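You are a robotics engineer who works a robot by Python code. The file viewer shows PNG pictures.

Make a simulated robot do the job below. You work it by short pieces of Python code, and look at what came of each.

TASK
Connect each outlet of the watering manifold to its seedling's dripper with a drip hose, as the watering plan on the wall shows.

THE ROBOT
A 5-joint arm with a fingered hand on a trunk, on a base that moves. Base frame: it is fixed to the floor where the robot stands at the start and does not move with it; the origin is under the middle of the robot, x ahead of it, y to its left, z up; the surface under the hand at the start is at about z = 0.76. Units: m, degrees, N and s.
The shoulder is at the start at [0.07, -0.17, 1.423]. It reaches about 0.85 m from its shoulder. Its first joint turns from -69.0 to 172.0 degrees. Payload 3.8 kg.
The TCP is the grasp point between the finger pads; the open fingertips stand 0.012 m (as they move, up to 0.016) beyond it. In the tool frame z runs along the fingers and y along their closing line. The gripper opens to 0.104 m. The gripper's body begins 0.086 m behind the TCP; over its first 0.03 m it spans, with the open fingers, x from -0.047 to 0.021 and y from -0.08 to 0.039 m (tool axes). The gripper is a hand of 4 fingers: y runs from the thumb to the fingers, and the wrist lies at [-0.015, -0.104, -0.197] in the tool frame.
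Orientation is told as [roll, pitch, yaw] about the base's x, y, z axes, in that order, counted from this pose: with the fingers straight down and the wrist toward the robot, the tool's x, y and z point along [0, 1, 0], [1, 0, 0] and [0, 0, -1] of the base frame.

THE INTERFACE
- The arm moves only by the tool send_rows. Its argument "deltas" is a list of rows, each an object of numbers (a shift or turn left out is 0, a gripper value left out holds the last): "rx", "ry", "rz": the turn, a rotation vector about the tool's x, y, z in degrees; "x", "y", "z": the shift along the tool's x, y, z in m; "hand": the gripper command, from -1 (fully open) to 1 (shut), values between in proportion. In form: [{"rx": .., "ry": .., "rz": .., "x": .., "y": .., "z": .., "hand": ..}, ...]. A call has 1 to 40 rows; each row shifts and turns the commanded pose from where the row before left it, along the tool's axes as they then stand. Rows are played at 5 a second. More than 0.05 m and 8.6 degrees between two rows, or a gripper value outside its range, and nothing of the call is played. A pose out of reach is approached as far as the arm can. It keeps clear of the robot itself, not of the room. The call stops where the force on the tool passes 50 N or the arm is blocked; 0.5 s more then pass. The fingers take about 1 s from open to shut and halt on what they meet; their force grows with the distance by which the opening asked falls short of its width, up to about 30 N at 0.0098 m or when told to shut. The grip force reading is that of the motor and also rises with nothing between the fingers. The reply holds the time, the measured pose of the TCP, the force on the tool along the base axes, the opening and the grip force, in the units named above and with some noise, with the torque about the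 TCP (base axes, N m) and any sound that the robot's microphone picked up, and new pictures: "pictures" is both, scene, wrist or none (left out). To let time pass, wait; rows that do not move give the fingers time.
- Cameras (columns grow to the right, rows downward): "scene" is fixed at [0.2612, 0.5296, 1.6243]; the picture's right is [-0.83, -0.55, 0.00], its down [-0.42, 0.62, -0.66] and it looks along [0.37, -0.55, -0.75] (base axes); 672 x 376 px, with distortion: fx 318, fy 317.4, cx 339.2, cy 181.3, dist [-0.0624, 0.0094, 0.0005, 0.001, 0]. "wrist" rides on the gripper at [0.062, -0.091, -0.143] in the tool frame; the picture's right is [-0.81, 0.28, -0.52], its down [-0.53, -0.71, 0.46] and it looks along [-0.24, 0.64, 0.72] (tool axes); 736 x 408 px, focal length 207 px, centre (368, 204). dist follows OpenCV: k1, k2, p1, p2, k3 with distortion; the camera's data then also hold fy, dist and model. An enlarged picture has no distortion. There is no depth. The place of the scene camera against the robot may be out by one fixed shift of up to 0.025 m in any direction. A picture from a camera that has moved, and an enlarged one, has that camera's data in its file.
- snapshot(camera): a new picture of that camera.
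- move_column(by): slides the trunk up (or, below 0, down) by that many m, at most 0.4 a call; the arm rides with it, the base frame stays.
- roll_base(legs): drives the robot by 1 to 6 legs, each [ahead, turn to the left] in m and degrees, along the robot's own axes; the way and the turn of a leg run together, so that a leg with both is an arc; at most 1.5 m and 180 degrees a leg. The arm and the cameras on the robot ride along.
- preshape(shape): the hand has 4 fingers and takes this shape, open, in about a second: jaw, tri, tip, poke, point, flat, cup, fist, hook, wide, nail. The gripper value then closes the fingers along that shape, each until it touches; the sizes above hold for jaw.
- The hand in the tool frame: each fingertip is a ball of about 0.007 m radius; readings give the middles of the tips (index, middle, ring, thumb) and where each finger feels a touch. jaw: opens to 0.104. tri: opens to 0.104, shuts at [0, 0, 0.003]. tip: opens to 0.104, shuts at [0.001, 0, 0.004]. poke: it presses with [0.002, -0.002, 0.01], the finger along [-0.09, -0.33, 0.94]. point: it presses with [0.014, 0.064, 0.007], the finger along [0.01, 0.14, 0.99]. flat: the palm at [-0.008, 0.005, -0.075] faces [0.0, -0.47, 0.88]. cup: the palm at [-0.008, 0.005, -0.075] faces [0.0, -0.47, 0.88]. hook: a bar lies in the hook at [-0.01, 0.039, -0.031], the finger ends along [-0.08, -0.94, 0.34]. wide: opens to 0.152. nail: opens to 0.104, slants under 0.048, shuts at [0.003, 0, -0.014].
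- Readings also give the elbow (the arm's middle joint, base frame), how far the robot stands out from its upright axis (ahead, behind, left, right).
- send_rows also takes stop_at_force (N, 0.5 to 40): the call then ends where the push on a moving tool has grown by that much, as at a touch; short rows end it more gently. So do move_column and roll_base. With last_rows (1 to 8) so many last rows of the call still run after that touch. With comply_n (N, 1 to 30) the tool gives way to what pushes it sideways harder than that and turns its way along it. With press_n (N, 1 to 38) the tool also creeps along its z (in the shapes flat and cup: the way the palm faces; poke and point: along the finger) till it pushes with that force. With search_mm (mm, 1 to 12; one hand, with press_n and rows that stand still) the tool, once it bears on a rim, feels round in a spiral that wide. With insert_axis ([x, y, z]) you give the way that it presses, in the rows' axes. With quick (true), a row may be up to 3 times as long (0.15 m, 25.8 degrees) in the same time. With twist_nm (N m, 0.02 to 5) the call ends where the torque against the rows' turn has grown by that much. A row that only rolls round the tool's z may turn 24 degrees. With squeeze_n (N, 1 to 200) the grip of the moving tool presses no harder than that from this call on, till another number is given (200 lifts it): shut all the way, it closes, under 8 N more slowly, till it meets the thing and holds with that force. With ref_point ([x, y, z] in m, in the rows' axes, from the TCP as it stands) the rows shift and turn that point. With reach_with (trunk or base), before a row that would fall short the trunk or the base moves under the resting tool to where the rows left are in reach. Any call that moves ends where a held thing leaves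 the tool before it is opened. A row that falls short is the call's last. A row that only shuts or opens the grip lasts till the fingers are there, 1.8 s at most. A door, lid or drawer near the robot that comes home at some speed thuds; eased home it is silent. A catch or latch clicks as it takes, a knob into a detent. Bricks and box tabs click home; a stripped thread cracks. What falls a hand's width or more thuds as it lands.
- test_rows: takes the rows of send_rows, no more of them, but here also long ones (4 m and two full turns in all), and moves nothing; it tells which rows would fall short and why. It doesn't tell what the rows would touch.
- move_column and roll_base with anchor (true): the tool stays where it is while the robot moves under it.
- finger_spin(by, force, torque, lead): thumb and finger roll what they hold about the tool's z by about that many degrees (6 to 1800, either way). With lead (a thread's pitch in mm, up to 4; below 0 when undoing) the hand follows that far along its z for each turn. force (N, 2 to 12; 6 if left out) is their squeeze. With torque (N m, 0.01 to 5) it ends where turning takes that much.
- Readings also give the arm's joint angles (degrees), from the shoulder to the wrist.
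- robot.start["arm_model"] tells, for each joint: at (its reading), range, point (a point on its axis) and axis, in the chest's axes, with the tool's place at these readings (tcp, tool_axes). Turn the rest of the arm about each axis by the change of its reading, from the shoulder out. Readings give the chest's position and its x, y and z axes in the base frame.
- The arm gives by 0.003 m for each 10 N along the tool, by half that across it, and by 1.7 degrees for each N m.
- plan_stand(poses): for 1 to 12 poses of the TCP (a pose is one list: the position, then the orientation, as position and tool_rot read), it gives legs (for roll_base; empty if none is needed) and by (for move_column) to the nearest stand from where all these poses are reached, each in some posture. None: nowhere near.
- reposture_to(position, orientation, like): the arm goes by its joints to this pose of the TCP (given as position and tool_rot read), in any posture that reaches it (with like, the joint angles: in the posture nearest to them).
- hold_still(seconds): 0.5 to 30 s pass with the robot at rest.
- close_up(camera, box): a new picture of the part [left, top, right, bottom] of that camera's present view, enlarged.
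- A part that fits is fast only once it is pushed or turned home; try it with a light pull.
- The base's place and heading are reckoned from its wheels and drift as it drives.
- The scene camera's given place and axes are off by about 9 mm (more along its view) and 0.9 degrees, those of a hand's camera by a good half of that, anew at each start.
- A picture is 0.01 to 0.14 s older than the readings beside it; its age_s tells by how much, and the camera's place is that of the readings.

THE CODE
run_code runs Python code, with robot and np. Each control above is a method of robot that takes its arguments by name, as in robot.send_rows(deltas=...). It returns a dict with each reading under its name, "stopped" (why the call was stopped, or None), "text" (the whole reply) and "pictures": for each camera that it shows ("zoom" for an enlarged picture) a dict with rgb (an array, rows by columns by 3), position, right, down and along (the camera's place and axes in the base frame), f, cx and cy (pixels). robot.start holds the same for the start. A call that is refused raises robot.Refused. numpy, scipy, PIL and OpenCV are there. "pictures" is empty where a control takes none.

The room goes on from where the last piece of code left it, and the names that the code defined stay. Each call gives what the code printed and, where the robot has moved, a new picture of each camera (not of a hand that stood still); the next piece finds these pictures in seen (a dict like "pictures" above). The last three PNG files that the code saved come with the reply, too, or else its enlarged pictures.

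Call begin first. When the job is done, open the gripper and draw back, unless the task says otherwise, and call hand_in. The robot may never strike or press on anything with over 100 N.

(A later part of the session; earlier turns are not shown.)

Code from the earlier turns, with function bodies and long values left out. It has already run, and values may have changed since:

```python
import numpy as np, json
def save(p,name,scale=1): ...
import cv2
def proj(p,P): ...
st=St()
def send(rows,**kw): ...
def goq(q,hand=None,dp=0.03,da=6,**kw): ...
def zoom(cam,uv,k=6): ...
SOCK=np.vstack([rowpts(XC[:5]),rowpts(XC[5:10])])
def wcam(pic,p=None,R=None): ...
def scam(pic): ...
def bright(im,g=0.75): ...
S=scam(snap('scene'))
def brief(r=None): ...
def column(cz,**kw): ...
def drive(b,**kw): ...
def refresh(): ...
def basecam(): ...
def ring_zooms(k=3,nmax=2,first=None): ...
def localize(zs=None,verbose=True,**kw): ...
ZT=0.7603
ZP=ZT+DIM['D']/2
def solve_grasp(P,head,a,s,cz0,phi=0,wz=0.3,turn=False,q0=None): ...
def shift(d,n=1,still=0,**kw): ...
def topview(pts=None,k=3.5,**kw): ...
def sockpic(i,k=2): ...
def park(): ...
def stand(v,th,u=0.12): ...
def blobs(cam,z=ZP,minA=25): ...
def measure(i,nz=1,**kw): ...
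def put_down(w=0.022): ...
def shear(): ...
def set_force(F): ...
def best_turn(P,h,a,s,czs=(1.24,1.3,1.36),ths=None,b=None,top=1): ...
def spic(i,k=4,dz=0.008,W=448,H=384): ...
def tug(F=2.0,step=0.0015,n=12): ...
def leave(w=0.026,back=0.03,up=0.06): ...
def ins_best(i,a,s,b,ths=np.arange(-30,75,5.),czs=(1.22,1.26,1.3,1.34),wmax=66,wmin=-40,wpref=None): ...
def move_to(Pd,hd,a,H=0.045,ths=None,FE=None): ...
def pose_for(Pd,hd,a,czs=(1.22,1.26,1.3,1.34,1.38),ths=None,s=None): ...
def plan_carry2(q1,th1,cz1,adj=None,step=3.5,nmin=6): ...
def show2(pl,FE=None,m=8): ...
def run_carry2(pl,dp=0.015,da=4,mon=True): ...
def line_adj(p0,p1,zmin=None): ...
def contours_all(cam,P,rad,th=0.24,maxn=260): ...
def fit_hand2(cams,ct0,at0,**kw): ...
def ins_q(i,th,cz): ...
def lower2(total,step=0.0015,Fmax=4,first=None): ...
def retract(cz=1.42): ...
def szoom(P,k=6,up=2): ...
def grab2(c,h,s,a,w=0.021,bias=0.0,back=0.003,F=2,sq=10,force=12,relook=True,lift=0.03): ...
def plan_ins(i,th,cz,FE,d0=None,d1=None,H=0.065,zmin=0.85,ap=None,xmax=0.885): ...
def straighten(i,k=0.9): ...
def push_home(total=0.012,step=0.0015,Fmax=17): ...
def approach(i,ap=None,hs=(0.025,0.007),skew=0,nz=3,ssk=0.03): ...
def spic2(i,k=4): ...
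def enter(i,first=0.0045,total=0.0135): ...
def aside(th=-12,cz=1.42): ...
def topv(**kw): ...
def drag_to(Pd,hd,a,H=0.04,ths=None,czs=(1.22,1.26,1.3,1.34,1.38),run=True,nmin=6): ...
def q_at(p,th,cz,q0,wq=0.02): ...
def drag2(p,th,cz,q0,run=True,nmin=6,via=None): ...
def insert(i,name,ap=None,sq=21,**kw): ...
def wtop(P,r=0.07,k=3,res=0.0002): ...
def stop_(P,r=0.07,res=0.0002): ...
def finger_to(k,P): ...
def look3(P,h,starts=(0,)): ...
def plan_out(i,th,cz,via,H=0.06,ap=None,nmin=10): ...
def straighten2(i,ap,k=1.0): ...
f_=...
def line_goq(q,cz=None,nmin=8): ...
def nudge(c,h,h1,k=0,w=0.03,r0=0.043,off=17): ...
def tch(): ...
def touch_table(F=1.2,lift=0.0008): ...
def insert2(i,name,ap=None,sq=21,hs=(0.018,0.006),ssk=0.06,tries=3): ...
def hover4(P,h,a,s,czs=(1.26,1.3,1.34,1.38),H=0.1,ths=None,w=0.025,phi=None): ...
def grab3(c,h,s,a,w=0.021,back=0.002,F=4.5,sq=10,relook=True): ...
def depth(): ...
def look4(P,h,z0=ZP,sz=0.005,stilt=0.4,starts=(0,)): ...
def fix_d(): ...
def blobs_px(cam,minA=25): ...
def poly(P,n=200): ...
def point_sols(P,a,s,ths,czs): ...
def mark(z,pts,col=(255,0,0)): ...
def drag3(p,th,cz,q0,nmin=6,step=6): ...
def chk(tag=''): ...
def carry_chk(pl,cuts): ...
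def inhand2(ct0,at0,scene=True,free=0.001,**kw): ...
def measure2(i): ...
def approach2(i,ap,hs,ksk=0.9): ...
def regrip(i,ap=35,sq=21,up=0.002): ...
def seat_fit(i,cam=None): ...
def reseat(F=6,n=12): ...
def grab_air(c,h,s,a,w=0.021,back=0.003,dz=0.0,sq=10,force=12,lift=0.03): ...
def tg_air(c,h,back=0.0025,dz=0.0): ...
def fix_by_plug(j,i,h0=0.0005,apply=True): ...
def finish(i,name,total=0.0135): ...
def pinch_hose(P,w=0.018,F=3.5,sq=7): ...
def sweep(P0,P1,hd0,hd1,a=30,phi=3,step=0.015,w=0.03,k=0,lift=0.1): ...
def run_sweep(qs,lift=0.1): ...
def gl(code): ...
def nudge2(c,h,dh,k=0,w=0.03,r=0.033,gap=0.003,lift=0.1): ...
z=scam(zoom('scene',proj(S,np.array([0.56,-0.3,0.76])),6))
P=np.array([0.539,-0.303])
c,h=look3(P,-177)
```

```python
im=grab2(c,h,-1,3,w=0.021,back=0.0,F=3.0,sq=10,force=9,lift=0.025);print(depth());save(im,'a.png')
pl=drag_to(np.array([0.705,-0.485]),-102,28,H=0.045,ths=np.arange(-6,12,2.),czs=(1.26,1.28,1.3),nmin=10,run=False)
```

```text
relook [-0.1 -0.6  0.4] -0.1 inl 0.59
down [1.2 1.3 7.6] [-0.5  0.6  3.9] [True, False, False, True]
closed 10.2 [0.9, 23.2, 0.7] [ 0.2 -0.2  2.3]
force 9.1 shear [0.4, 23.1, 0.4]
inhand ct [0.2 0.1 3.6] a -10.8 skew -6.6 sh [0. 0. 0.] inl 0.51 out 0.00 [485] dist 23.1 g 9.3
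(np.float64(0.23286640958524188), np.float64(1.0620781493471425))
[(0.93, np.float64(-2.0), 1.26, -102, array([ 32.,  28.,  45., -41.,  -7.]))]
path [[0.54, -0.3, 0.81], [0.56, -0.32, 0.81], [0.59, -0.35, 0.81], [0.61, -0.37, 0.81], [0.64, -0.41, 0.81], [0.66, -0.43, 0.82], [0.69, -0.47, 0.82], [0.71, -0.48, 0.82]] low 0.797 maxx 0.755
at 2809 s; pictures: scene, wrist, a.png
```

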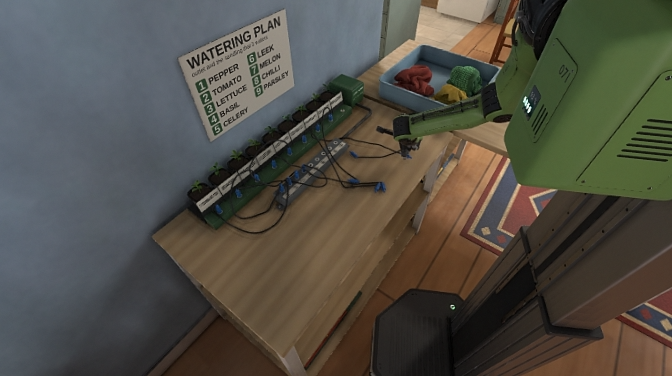

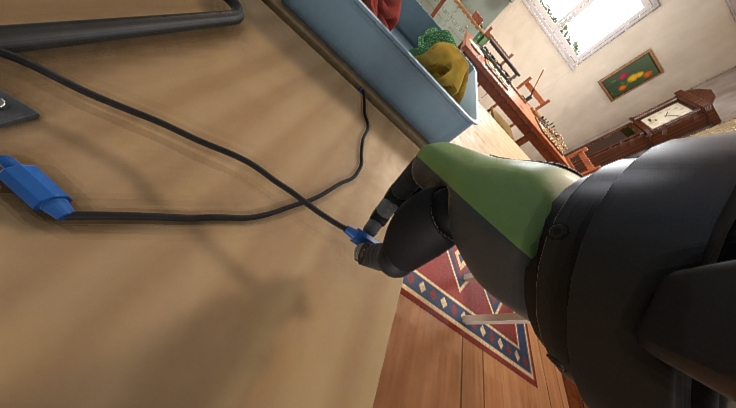

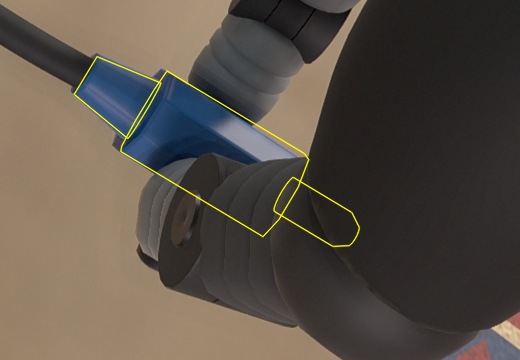

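```python
run_carry2(pl,dp=0.008);refresh();brief();print(shear())
put_down(w=0.022);column(st.cp[2]+0.13);refresh()
save(topview(y0=-0.68,y1=0.0,x0=0.45,x1=0.95),'b.png')
```

```text
t 2844.3 p [ 0.702  -0.4846  0.8191] q [ 32.4  28.2  44.8 -40.9  -7. ] F [ 0.2  0.  -0.2] w 0.0107 g 9.1 base [ 0.123  0.069 -2.125] cz 1.306 stop None
[1.0, 20.0, 1.7]
STOPPED stopped in row 2: the held thing left the tool; the commanded pose is now the measured one
put h 20.0
at 2852 s; pictures: scene, wrist, b.png
```

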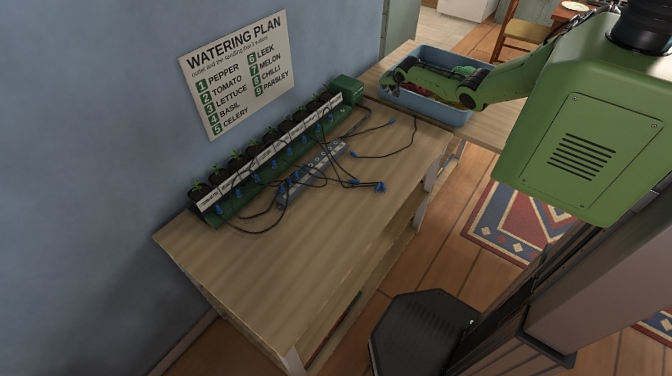

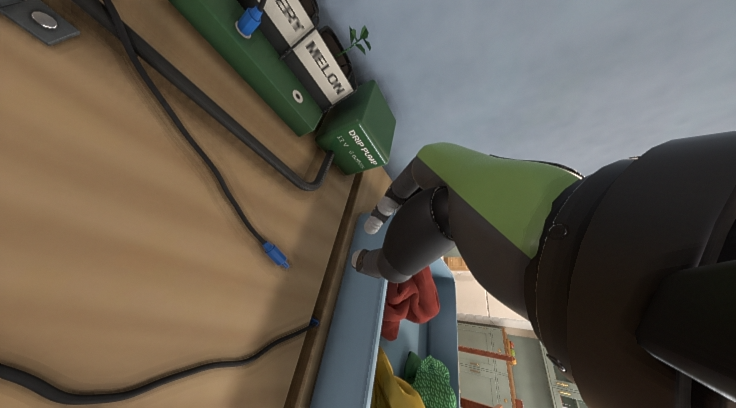

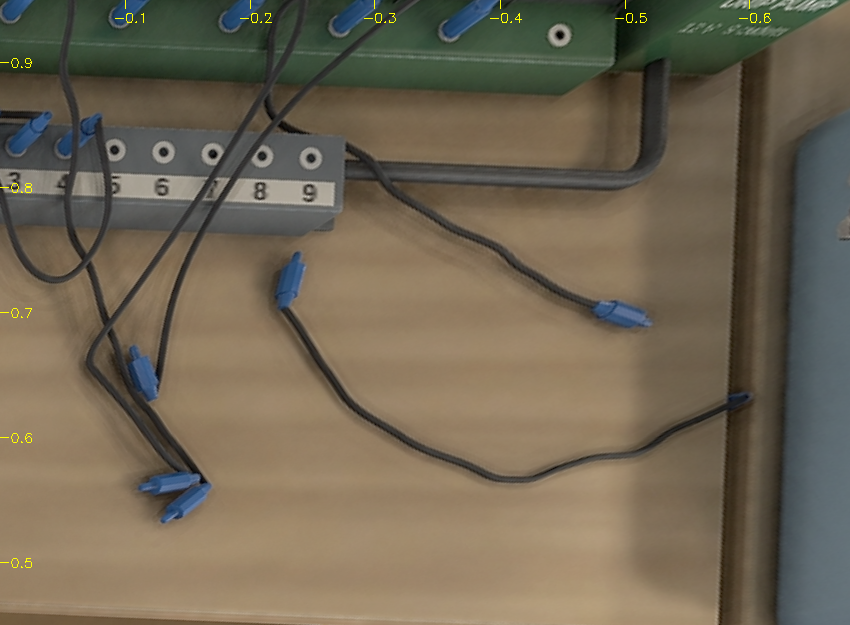

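```python
P=np.array([0.72,-0.24])
for v in (0.075,0.0,-0.06):
    b=stand(v,0)
    out=[]
    for hd in (-16,-25,-35,-45,-55,-65):
        o=best_turn(P,hd,36,-1,czs=(1.26,1.3,1.34,1.38,1.42),b=b,ths=np.arange(-45,70,4.))
        print(v,hd,f_(o) if o else None,o[0][3] if o else '')
```

```text
0.075 -16 3.4 th43 cz1.34 [-35, 53, 54, 27, 8] -18
0.075 -25 2.8 th39 cz1.34 [-33, 52, 63, 14, 10] -27
0.075 -35 2.0 th39 cz1.38 [-24, 45, 55, 10, 7] -36
0.075 -45 1.4 th35 cz1.38 [-20, 43, 60, -1, 6] -44
0.075 -55 0.7 th27 cz1.38 [-9, 36, 63, -14, -2] -55
0.075 -65 0.1 th-1 cz1.30 [14, 11, 73, -38, -37] -64
0.0 -16 2.9 th43 cz1.34 [-35, 52, 69, 12, 7] -18
0.0 -25 2.3 th43 cz1.38 [-27, 44, 62, 8, 4] -27
0.0 -35 1.2 th39 cz1.38 [-22, 41, 66, -2, 3] -36
0.0 -45 1.0 th31 cz1.38 [-12, 34, 69, -15, -5] -47
0.0 -55 0.2 th11 cz1.38 [9, 14, 61, -22, -32] -55
0.0 -65 4.7 th15 cz1.26 [1, 23, 93, -49, -19] -59
-0.06 -16 2.9 th55 cz1.42 [-25, 40, 43, 26, -1] -14
-0.06 -25 1.7 th47 cz1.42 [-20, 37, 54, 9, -2] -26
-0.06 -35 0.9 th39 cz1.38 [-18, 37, 72, -11, -2] -36
-0.06 -45 0.4 th27 cz1.38 [-4, 24, 71, -21, -18] -46
-0.06 -55 1.6 th15 cz1.26 [3, 17, 94, -49, -29] -52
-0.06 -65 18.1 th19 cz1.26 [-1, 22, 96, -49, -21] -53
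at 2852 s; pictures: none, as the robot has not moved
```

```python
park();drive(stand(-0.02,30));refresh();localize(ring_zooms(k=2.5,nmax=3));brief()
P=np.array([0.724,-0.232])
hover4(P,-17,37,-1,czs=(1.34,1.38),H=0.1,ths=np.arange(38,54,2.))
localize(ring_zooms(k=2.5,nmax=3));brief()
c,h=look3(P,-16);save(st.pz,'a.png')
```

```text
loc rings [4, 5] d(mm) [2.  1.7 0. ] deg [ 0.   -0.   -0.02] res 0.06 Twb [ 0.0016  0.0066 -2.1931]
t 2865.1 p [0.6933 0.0251 1.0556] q [-10.   17.6 112.  -34.9  14.8] F [-0.  -0.2 -0.1] w 0.02 g 0.0 base [ 0.123 -0.025 30.899] cz 1.471 stop None
1.8 th48 cz1.38 [-30, 45, 59, 18, 1]
[-30.  45.  59.  16.   2.] 1.381 {'pos': 0.0, 'phi': 0.5, 'skew': -0.1, 'a': 36.8, 'turn': -0.0}
loc rings [4, 5, 7, 8] d(mm) [-0.2 -1.   0. ] deg [ 0.   -0.    0.24] res 0.26 Twb [ 0.0004  0.0024 -1.9485]
t 2879.6 p [ 0.7239 -0.2335  0.873 ] q [-30.2  45.2  58.9  16.1   1.7] F [-0.1 -0.2 -0.4] w 0.0233 g 0.0 base [ 0.121 -0.028 48.261] cz 1.482 stop None
plug [ 0.7251 -0.2305  0.766 ] head -14.4 pitch -0.2 inl 0.92
at 2880 s; pictures: scene, wrist, a.png
```

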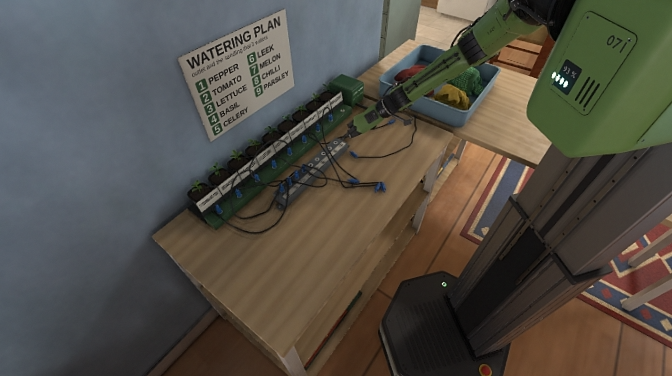

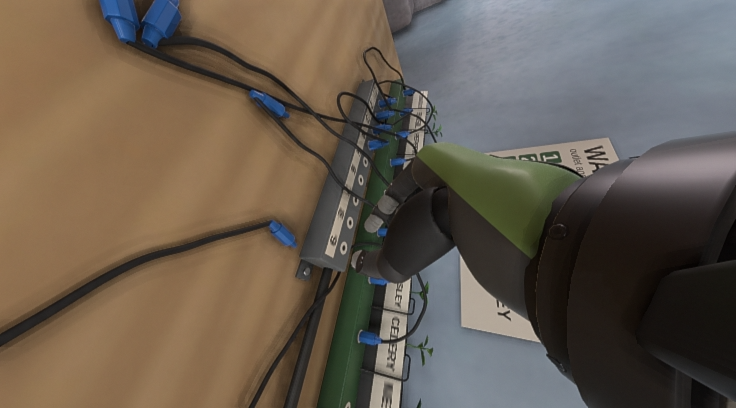

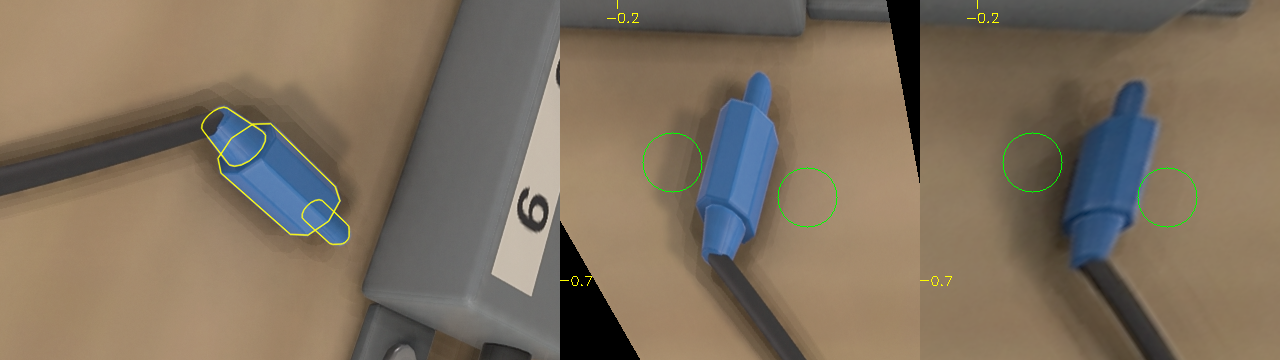

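```python
q,cz,e=solve_grasp(np.r_[c[:2],ZT+0.009],h,38,-1,1.381,phi=0.5,q0=st.q);print(q.round(),cz,e);goq(q);refresh()
im=grab2(c,h,-1,37,w=0.02,back=0.0025,F=3.5,sq=10,force=11,lift=0.03);print(depth());save(im,'a.png')
```

```text
[-30.  45.  58.  18.  -1.] 1.3799780719337653 {'pos': np.float64(1.3489887765174313e-06), 'phi': np.float64(0.49396826346570044), 'skew': np.float64(0.1455889109549758), 'a': np.float64(38.31581822799369), 'turn': np.float64(8.283262339585354e-07)}
relook [-0.8 -2.4  0.8] -0.6 inl 0.67
down [1.9 1.8 8.1] [-0.8 -0.6  4.5] [True, False, False, False]
closed 10.0 [1.4, 23.1, -0.5] [-0.5  0.9  5.2]
force 11.2 shear [1.6, 23.2, 1.6]
inhand ct [2.3 0.8 4.5] a 39.9 skew 2.8 sh [0. 0. 0.] inl 0.35 out 0.00 [412] dist 22.6 g 11.1
(np.float64(-0.27589403807891677), np.float64(1.6033899558254605))
at 2897 s; pictures: scene, wrist, a.png
```

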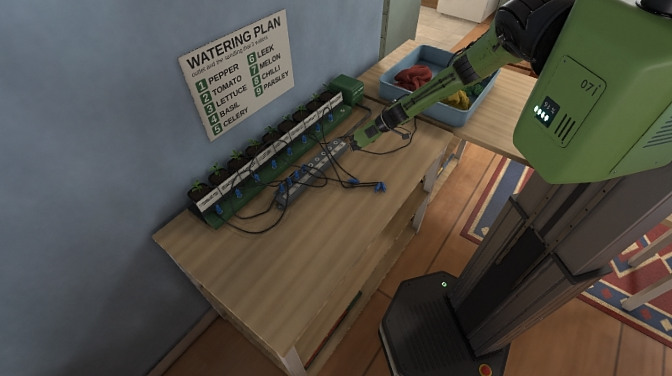

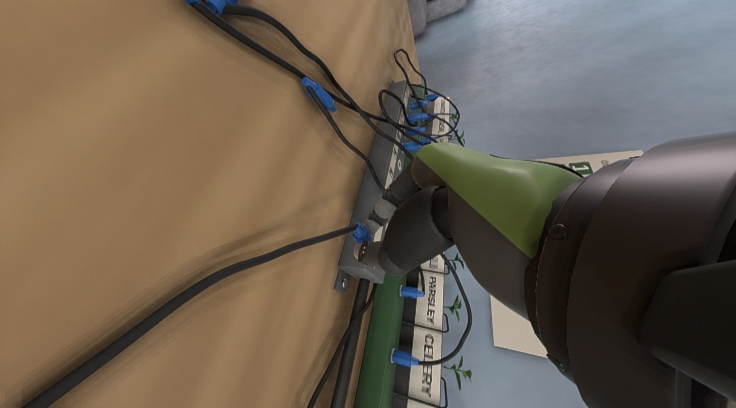

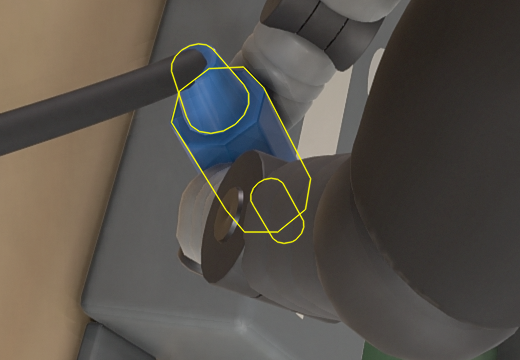

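```python
column(1.47);refresh()
pl=drag2([0.67,-0.40,1.02],22,1.47,[0,35,75,-5,0],nmin=6);print(chk('w1'))
pl=drag2([0.63,-0.50,1.13],8,1.47,[20,30,75,-10,0],nmin=4);print(chk('w2'))
P=np.array([0.63,-0.57,0.9])
z2=scam(zoom('scene',proj(S,P),3));save(bright(z2['rgb']),'a.png')
```

```text
[-45.  76.  96. -11.  -1.] [ 0.97 -0.21  0.11]
path [[0.72, -0.23, 0.86], [0.72, -0.25, 0.88], [0.71, -0.27, 0.9], [0.7, -0.29, 0.92], [0.69, -0.34, 0.96], [0.68, -0.36, 0.98], [0.68, -0.38, 1.0], [0.67, -0.4, 1.02]] low 0.851 maxx 0.731 
t 2916.7 p [ 0.6704 -0.4017  1.0164] q [-44.9  76.2  95.7 -10.9  -0.8] F [ 0.4 -0.  -0.6] w 0.0071 g 10.8 base [ 0.121 -0.03  21.992] cz 1.470 stop None
[-1.1, 22.6, 1.4]
inhand ct [0.9 0.9 5.7] a 39.1 skew -0.3 sh [0. 0. 0.] inl 0.46 out 0.00 [355] dist 22.6 g 11.2
w1 [1.5 1.8] [-1.1, 22.6, 1.4]
True
[-31.  76. 112. -45.  -4.] [ 0.71 -0.59  0.39]
path [[0.67, -0.4, 1.02], [0.66, -0.43, 1.04], [0.65, -0.45, 1.07], [0.64, -0.48, 1.1], [0.63, -0.5, 1.13]] low 1.010 maxx 0.678 
t 2928.9 p [ 0.6316 -0.5008  1.1291] q [-30.5  75.7 111.6 -44.8  -4.1] F [ 0.1 -0.2 -0.4] w 0.0073 g 11.3 base [ 0.122 -0.029  7.909] cz 1.471 stop None
[-0.1, 22.0, 2.4]
inhand ct [0.9 0.6 6.1] a 38.7 skew -1.6 sh [0. 0. 0.] inl 0.53 out 0.01 [413] dist 22.0 g 11.1
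w2 [1.9 1.4] [-0.1, 22.0, 2.4]
True
at 2929 s; pictures: scene, wrist, a.png
```

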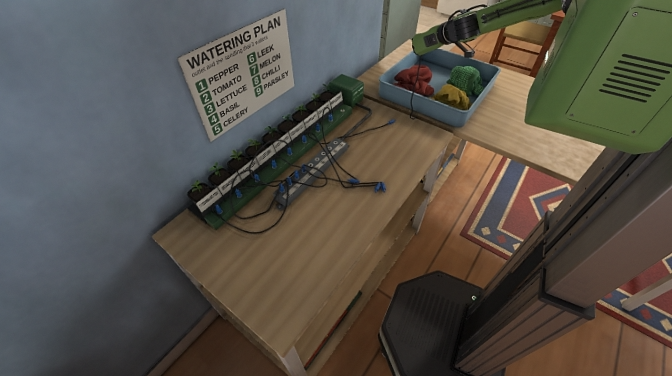

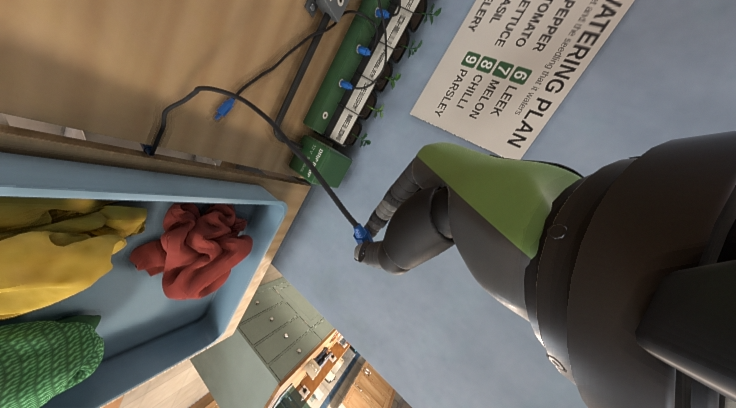

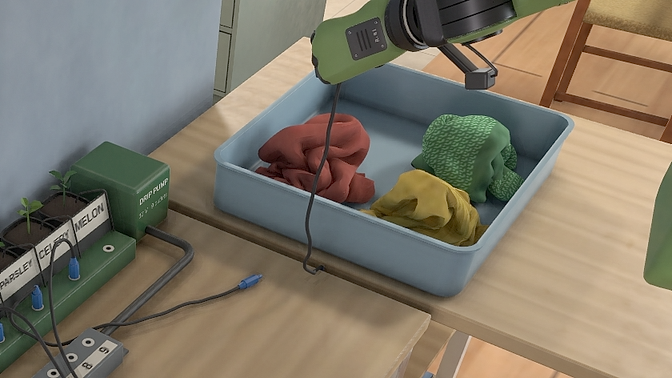

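```python
for zt in (1.18,1.23,1.29):
    q=q_at([0.63,-0.52,zt],st.base[2],st.cp[2],st.q.copy(),wq=0.01);print(q.round())
    r=goq(q,dp=0.01,stop_at_force=2);refresh();print(r['stopped'],st.p.round(3),st.F.round(1),shear())
    if r['stopped']: break
chk('top')
z2=scam(zoom('scene',proj(S,np.array([0.63,-0.57,0.9])),3));save(bright(z2['rgb']),'a.png')
```

```text
[-25.  76. 116. -62.  -6.]
None [ 0.629 -0.52   1.18 ] [-0.1 -0.1 -0.2] [-0.1, 22.0, 2.4]
Traceback (most recent call last):
  File "code281", line 2, in <module>
    q=q_at([0.63,-0.52,zt],st.base[2],st.cp[2],st.q.copy(),wq=0.01);print(q.round())
  File "code134", line 4, in q_at
    q=least_squares(f,q0,bounds=([-61,-14,14,-101,-161],[121,76,131,101,161]),x_scale=30).x
      ~~~~~~~~~~~~~^^^^^^^^^^^^^^^^^^^^^^^^^^^^^^^^^^^^^^^^^^^^^^^^^^^^^^^^^^^^^^^^^^^^^^
ValueError: Initial guess is outside of provided bounds
at 2933 s; pictures: scene, wrist
```

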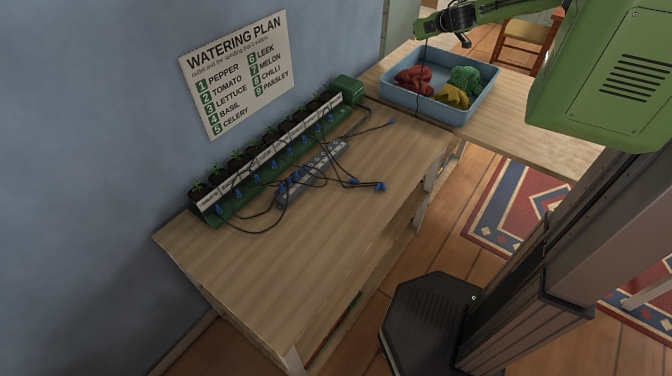

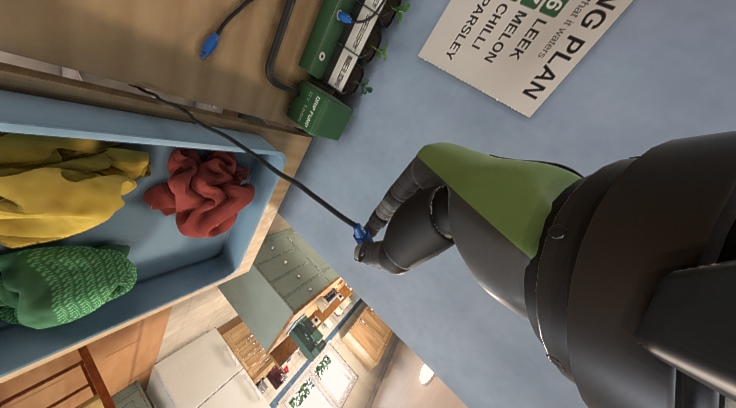

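```python
for zt in (1.23,1.28,1.33):
    q0_=np.clip(st.q,[-60,-13,15,-100,-160],[120,75,130,100,160]);q0_[3]=-55
    q=q_at([0.63,-0.53,zt],st.base[2],st.cp[2],q0_,wq=0.01);print(q.round())
    r=goq(q,dp=0.01,stop_at_force=2);refresh();print(r['stopped'],st.p.round(3),st.F.round(1),shear())
    if r['stopped']: break
chk('top')
z2=scam(zoom('scene',proj(S,np.array([0.63,-0.57,0.9])),3));save(bright(z2['rgb']),'a.png')
```

```text
[-19.  76. 119. -74.  -7.]
None [ 0.629 -0.532  1.228] [-0.4 -0.1 -0. ] [2.1, 22.7, 0.3]
[-12.  76. 122. -82.  -8.]
None [ 0.629 -0.53   1.28 ] [ 0.2 -0.1 -0.4] [2.0, 21.9, 1.0]
[ -5.  76. 124. -89. -12.]
None [ 0.63  -0.53   1.331] [ 0.1  0.1 -0.4] [0.0, 22.3, -0.3]
inhand ct [2.3 0.1 5.9] a 37.9 skew -2.0 sh [0. 0. 0.] inl 0.44 out 0.00 [459] dist 22.3 g 10.9
top [1.1 2. ] [0.0, 22.3, -0.3]
at 2943 s; pictures: scene, wrist, a.png
```

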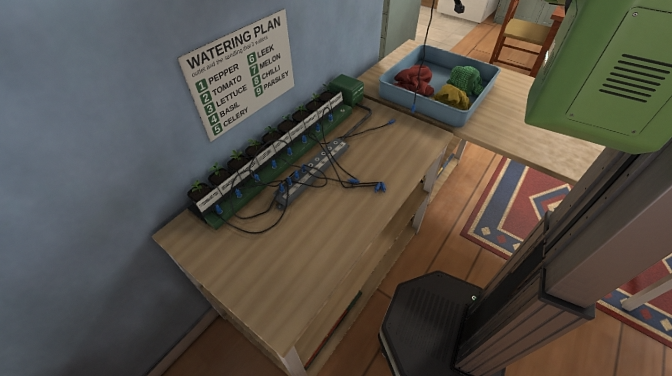

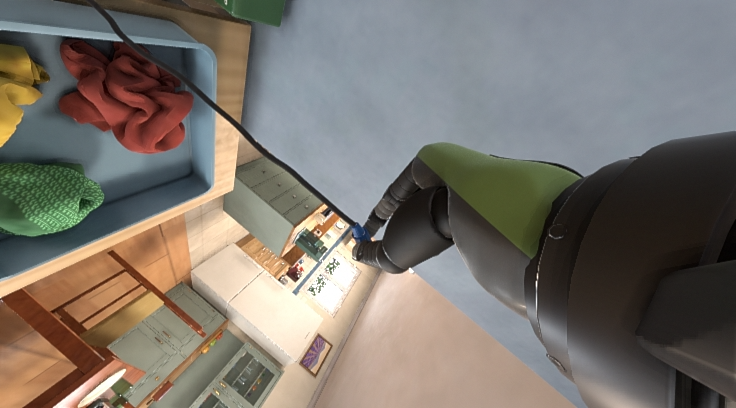

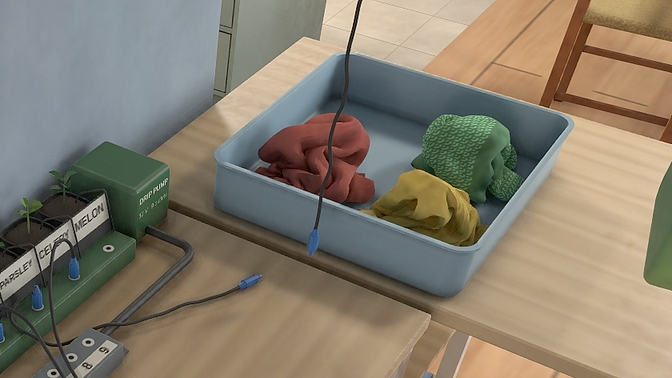

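```python
print(ins_best(17,33,-1,st.base,czs=(1.18,1.2,1.22,1.26)))
def goto_p(p,q45,wq=0.01,dp=0.012,**kw):
    q0_=np.clip(st.q,[-60,-13,15,-100,-160],[120,75,130,100,160]);q0_[3:]=q45
    q=q_at(np.array(p),st.base[2],st.cp[2],q0_,wq=wq);r=goq(q,dp=dp,**kw);refresh()
    print(st.p.round(3),st.q.round(),'axis',(st.R@st.at).round(2),st.F.round(1),shear(),r['stopped']);return r
goto_p([0.61,-0.51,1.30],[-88,-10])
goto_p([0.61,-0.48,1.265],[-85,-10])
goto_p([0.61,-0.42,1.22],[-80,-10])
z2=scam(zoom('scene',proj(S,np.array([0.63,-0.5,0.85])),3));save(bright(z2['rgb']),'a.png')
```

```text
(0.24, np.float64(5.0), 1.18, 21, array([ 35.,  25.,  52., -27.,  91.]))
[ 0.61  -0.512  1.299] [-11.  76. 127. -91. -10.] axis [ 0.3  -0.68  0.67] [ 0.1 -0.2 -0.4] [0.0, 22.3, -0.3] None
[ 0.608 -0.48   1.268] [-16.  76. 131. -86. -10.] axis [ 0.44 -0.65  0.62] [-0.   0.1 -0.1] [1.1, 22.8, 0.4] None
[ 0.609 -0.421  1.218] [ -2.  51. 131. -94. -10.] axis [ 0.22 -0.92  0.33] [-0.   0.1 -0.4] [-0.6, 22.7, 1.1] None
at 2950 s; pictures: scene, wrist, a.png
```

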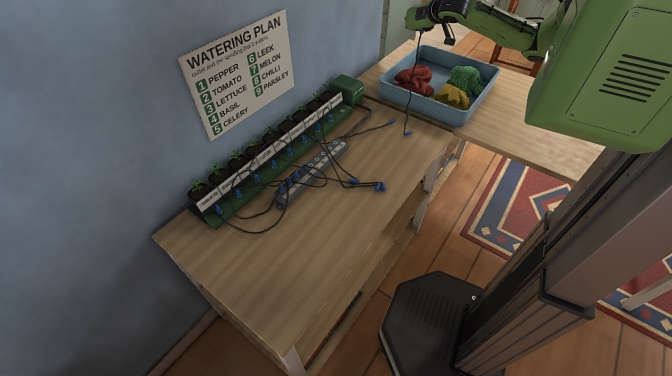

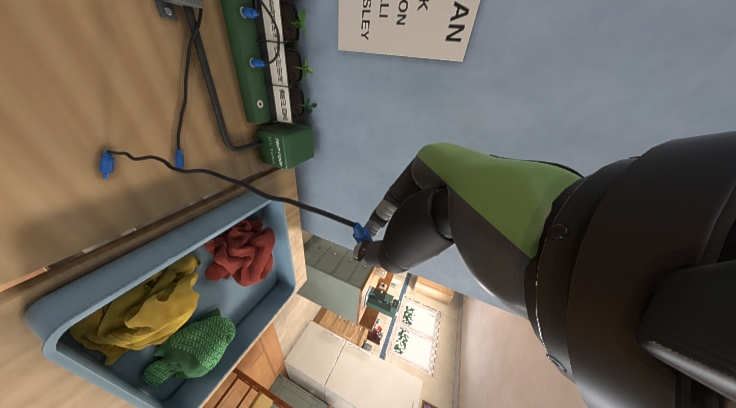

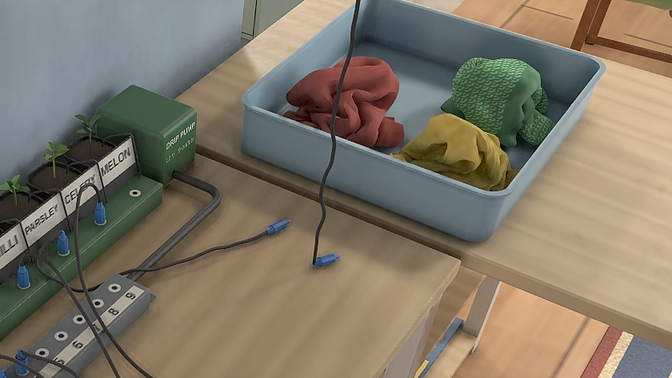

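```python
goto_p([0.655,-0.385,1.15],[-70,0])
goto_p([0.71,-0.38,1.07],[-50,10])
chk('mid')
pl=plan_out(17,8,1.19,[[0.78,-0.40,0.97],[0.84,-0.42,0.90]],ap=35,H=0.065)
```

```text
[ 0.655 -0.386  1.149] [ -6.  45. 122. -70.   0.] axis [ 0.27 -0.96  0.11] [ 0.1 -0.1 -0.4] [0.8, 23.1, 0.7] None
[ 0.71  -0.381  1.072] [ -0.  36. 102. -50.  10.] axis [ 0.18 -0.97 -0.16] [ 0.2  0.  -0. ] [0.8, 23.1, 0.7] None
inhand ct [1.3 1.3 6.1] a 36.6 skew 0.0 sh [0. 0. 0.] inl 0.44 out 0.00 [462] dist 23.1 g 11.6
mid [1.8 1.8] [0.8, 23.1, 0.7]
[ 32.  29.  54. -30.  94.] 21
path [[0.71, -0.38, 1.07], [0.73, -0.39, 1.05], [0.74, -0.39, 1.03], [0.76, -0.39, 1.0], [0.77, -0.4, 0.98], [0.79, -0.4, 0.96], [0.81, -0.41, 0.94], [0.82, -0.41, 0.92], [0.84, -0.42, 0.9], [0.87, -0.42, 0.89], [0.89, -0.41, 0.89]] low 0.881 maxx 0.902 
[[-0.0, 36.0, 102.0, -50.0, 10.0], [7.0, 35.0, 90.0, -45.0, 37.0], [15.0, 33.0, 77.0, -38.0, 64.0], [26.0, 30.0, 60.0, -31.0, 87.0]]
at 2956 s; pictures: scene, wrist, 4457_zoom.png
```

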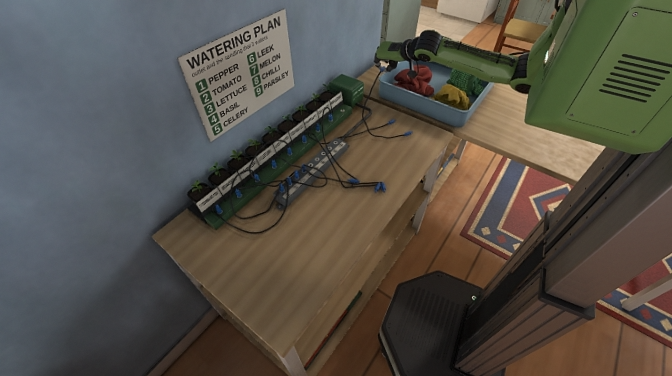

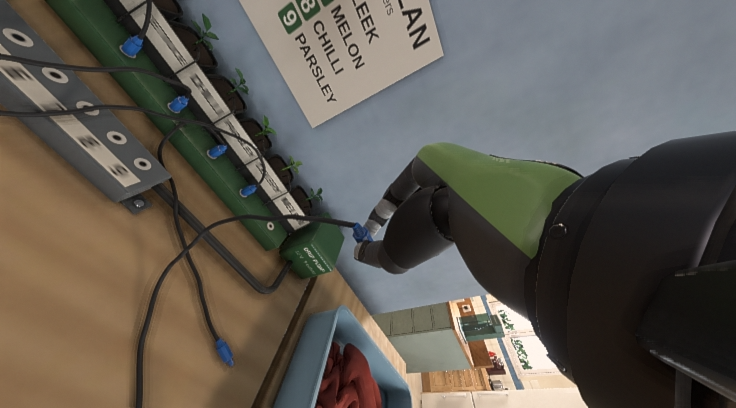

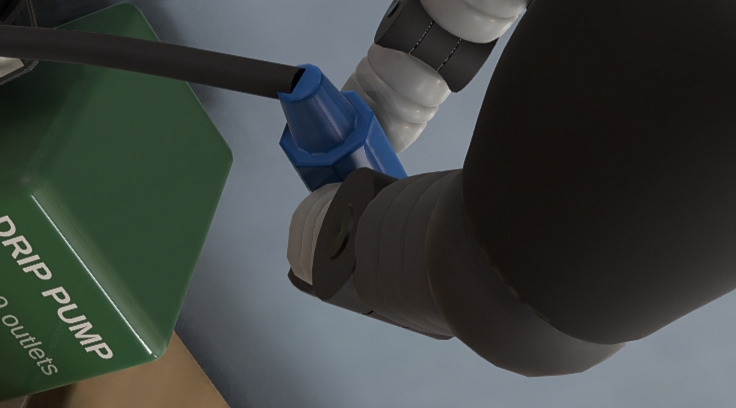

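```python
ok=carry_chk(pl,[5])
if ok:
    column(st.cp[2]-0.025,stop_at_force=3);im=measure(17,nz=3,ssk=0.06);print(depth());save(im,'a.png')
    z2=scam(zoom('scene',proj(S,SOCK[17]+[0,-0.03,0.03]),5));save(bright(z2['rgb']),'b.png')
```

```text
inhand ct [2.4 1.2 5.5] a 37.5 skew -1.7 sh [0. 0. 0.] inl 0.55 out 0.00 [393] dist 23.4 g 10.8
k5 [0.4 2.1] [1.4, 23.4, 0.5]
fixpose: few rings 0
inhand ct [0.7 0.6 5.6] a 35.0 skew -1.9 sh [-1.6  1.4 -0. ] inl 0.41 out 0.01 [454, 102] dist 24.2 g 10.8
tip-sock mm [-3.8  2.1 39.8] tilt [-0.6  1.9] F [-0.3 -0.7  0.2] w 21
(np.float64(1.106145586558152), np.float64(1.813124072591978))
at 2981 s; pictures: scene, wrist, a.png, b.png
```

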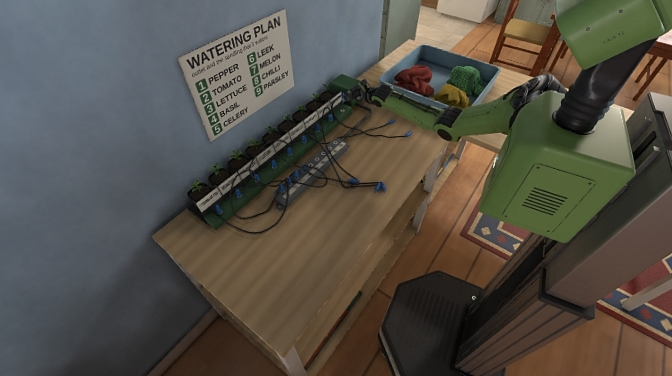

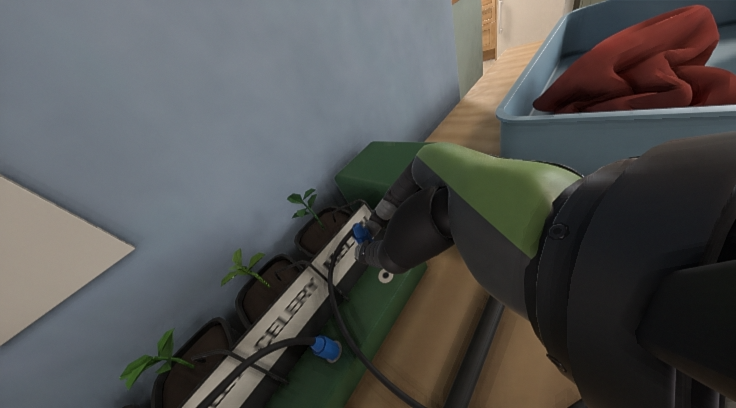

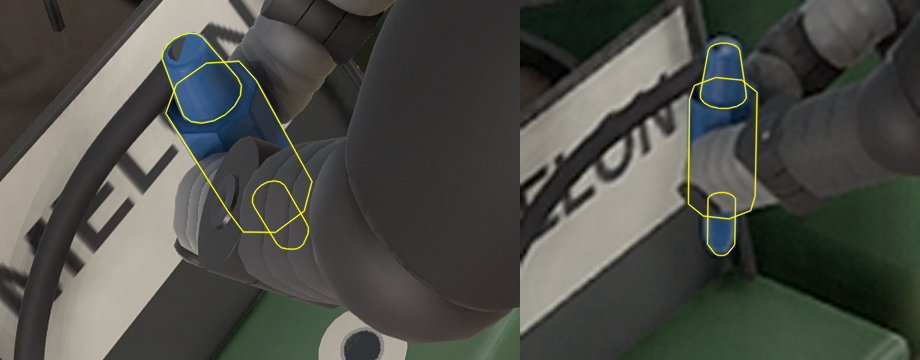

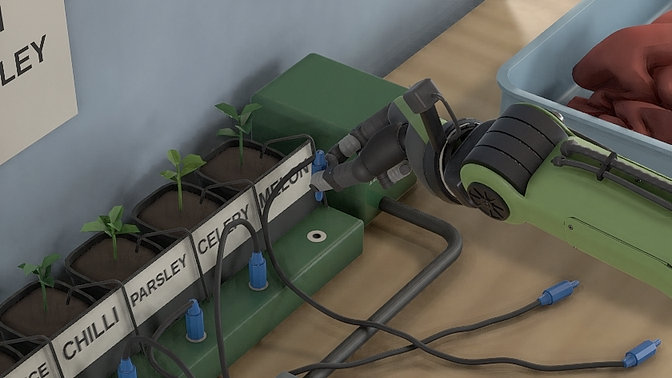

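```python
z=wcam(zoom('wrist',proj(basecam(),SOCK[17]),6));u=proj(z,SOCK[17]);im=bright(z['rgb']).copy();cv2.circle(im,tuple(np.round(u).astype(int).tolist()),3,(255,0,0),-1);print(u);save(im,'a.png')
g_=cv2.cvtColor(z['rgb'],cv2.COLOR_RGB2GRAY)
```

```text
[367.8082 204.117 ]
at 2981 s; pictures: a.png
```

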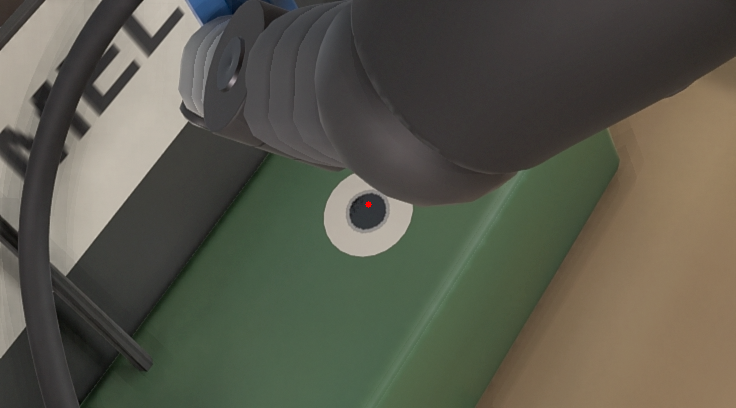

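```python
ray=SOCK[17]-np.array(S['position']);ray/=np.linalg.norm(ray)
du=proj(z,SOCK[17]-0.001*ray)-u;lam=(np.array([367,211.])-u)@du/(du@du);print(du,lam,(lam*ray).round(1))
im=approach(17,ap=35,hs=(0.018,0.006),skew=-0.02,ssk=0.06);print(depth());save(im,'a.png');save(spic2(17),'b.png')
```

```text
[-1.0634  2.5652] 2.40116499558788 [ 1.1 -1.6 -1.4]
fixpose: few rings 0
inhand ct [0.9 0.6 5.5] a 35.6 skew -0.8 sh [-2.6  3.9 -0.1] inl 0.48 out 0.01 [406, 150] dist 24.2 g 10.7
tip-sock mm [-1.3  2.3 20.7] tilt [0.9 0.3] F [ 0.   0.1 -0.3] w 21
fixpose: few rings 0
inhand ct [0.4 0.6 5.9] a 35.0 skew -1.9 sh [-2.4  1.1 -0. ] inl 0.43 out 0.00 [469, 135] dist 24.2 g 10.5
tip-sock mm [ 0.7 -1.9  5.8] tilt [-0.3  0.4] F [ 0.2 -0.2  0. ] w 21
[0.3, 24.2, 1.2]
(np.float64(1.4750441270169234), np.float64(1.9281974822226033))
at 2985 s; pictures: scene, wrist, a.png, b.png
```

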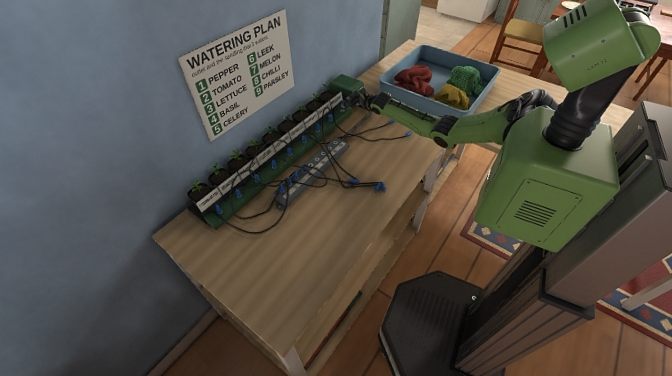

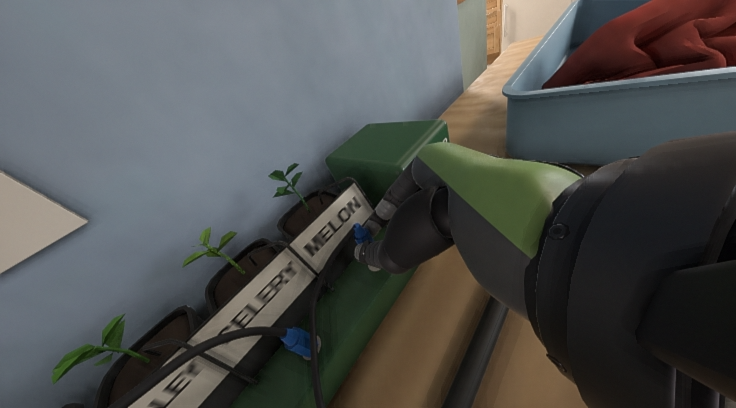

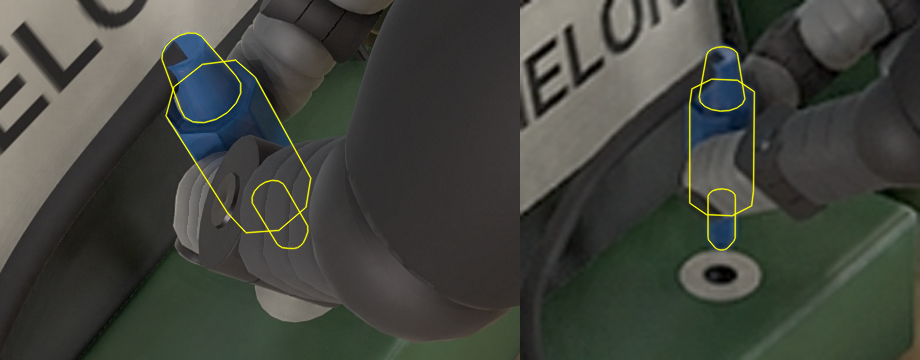

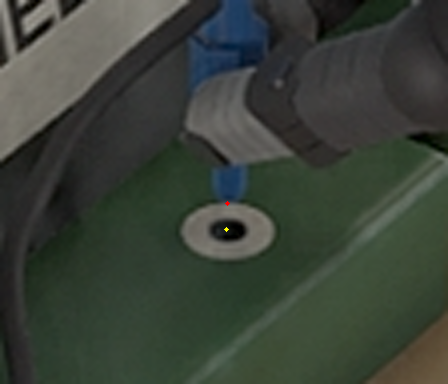

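```python
shift([-0.0014,0.0028,0]);refresh()
im=measure(17,nz=1,ssk=0.06);p1=spic2(17)
lower2(0.0075,0.0015,2)
im=measure(17,nz=1,ssk=0.06);save(im,'a.png');save(np.hstack([p1,spic2(17)]),'b.png');print(depth(),tch())
```

```text
fixpose: few rings 0
inhand ct [0.4 0.5 6. ] a 34.9 skew -2.0 sh [-2.3  2.  -0. ] inl 0.41 out 0.00 [471, 137] dist 24.2 g 11.1
tip-sock mm [-0.2  0.4  5.2] tilt [-0.4  0.7] F [-0.1  0.2 -0. ] w 21
1.5:[0.1, -0.4, 0.1]/24.2 3.0:[-0.2, 0.1, 0.2]/24.2 4.5:[-0.4, -0.2, -0.5]/24.2 6.0:[-0.0, 0.3, -0.2]/22.9 7.5:[-0.3, -0.4, 0.6]/22.9 g 10.5
fixpose: few rings 0
inhand ct [0.4 1.2 7. ] a 33.5 skew -3.7 sh [-0.8  0.2 -0. ] inl 0.46 out 0.00 [405, 136] dist 22.9 g 11.2
tip-sock mm [-0.  -0.2 -2. ] tilt [-2.5  1.6] F [-0.  -0.6  0.7] w 21
(np.float64(2.0321479190328375), np.float64(2.2393519904097503)) [True, False, False, True]
at 2992 s; pictures: scene, wrist, a.png, b.png
```

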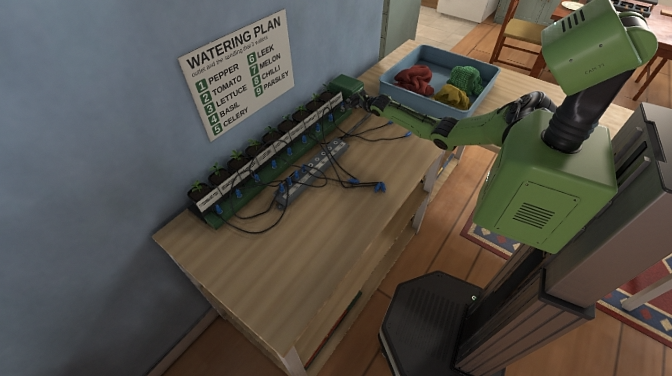

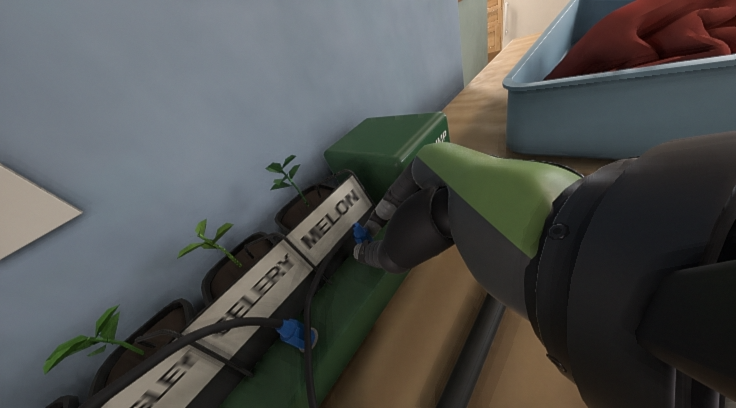

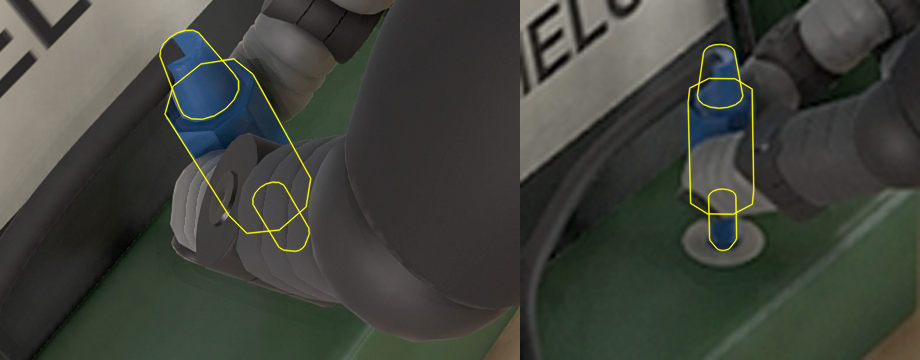

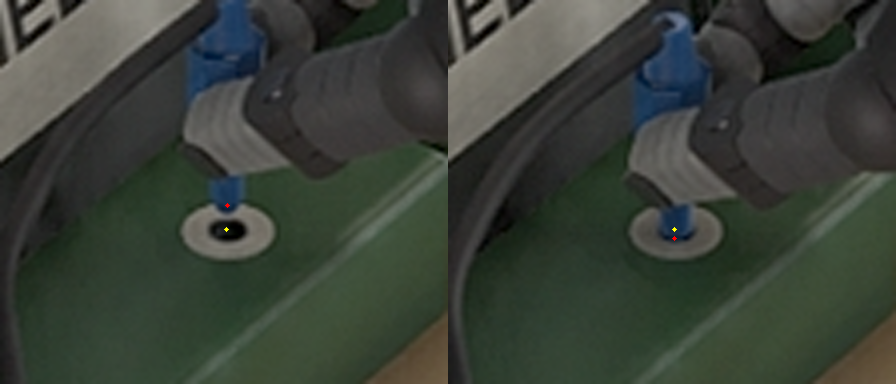

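```python
lower2(0.003,0.0015,2.5)
r=send([{'hand':1.0},{}],squeeze_n=19);refresh();print(r['gripper_force'],shear(),st.F.round(1))
res=finish(17,'C',0.0195);print(res)
hh,im=seat_fit(17);print(hh)
save(np.hstack([spic(17,3),sockpic(17,1)]),'b.png')
```

```text
1.5:[-0.2, 0.2, 1.5]/22.3 3.0:[-0.0, -0.4, 2.9]/23.1 g 24.8
19.8 [0.9, 22.5, 0.8] [-0.6  0.1  2.4]
   3006.0 heard: snap
1.5:[0.2, -0.2, 3.1]/22.8 3.0:[-0.1, -0.4, 3.6]/22.8 4.5:[0.1, -0.2, 4.5]/22.8 6.0:[-0.1, -0.8, 5.8]/22.8 7.5:[-0.4, -1.2, 6.7]/22.8 9.0:[-0.2, -0.5, 8.4]/22.8 10.5:[-0.8, -1.2, 9.3]/22.8 12.0:[-0.9, -1.2, 10.0]/22.8 13.5:[-0.3, -0.2, 8.5]/22.8 [0.5, 22.8, 1.1] [True, False, False, True]
tug [5.0, 3.3, 1.8, -0.3, -3.7] 
reseat [0.8, 2.1, 4.4, 3.2, 1.5]
F [1.1 0.7 0.7]
True
0.38701668534195305
at 3023 s; pictures: scene, wrist, b.png
```

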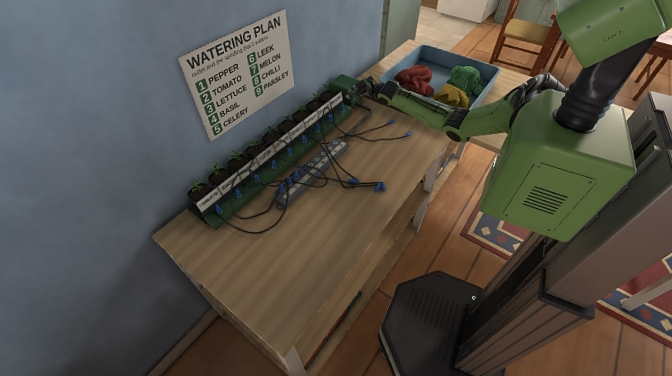

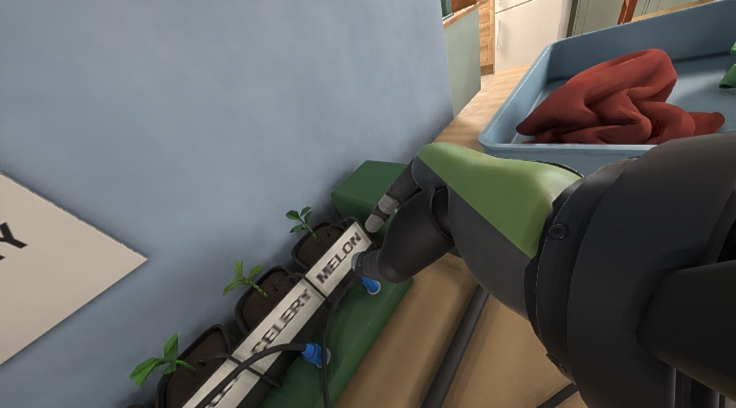

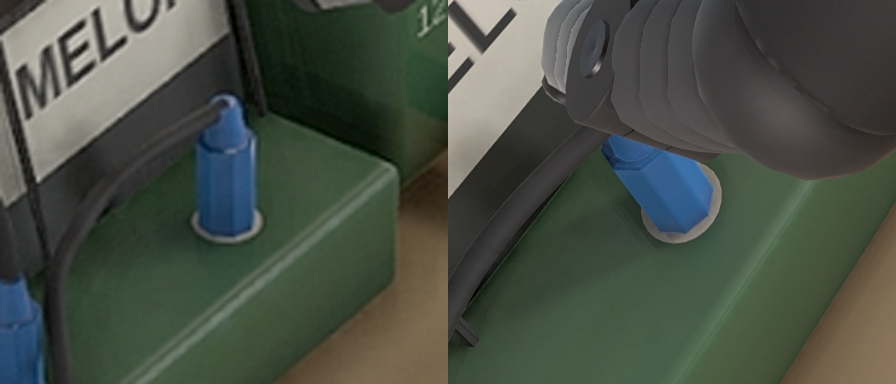

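```python
park();refresh();localize(ring_zooms(k=2.5,nmax=3));brief()
save(topview(y0=-0.62,y1=0.2,x0=0.45,x1=1.02),'b.png')
save(stop_([0.63,-0.13],r=0.11,res=0.0003),'a.png')
```

```text
park dips 1.0414426117850997
loc rings [4, 6, 7, 8] d(mm) [-0.4  0.3 -0.2] deg [ 0.    0.01 -0.07] res 0.81 Twb [ 0.0003  0.0035 -2.0177]
t 3030.7 p [ 0.6687 -0.206   1.0574] q [ -9.6  17.6 111.9 -35.5  14.6] F [-0.1  0.1 -0.1] w 0.0233 g 0.0 base [ 0.121 -0.028  7.846] cz 1.471 stop None
at 3031 s; pictures: scene, wrist, b.png, a.png
```

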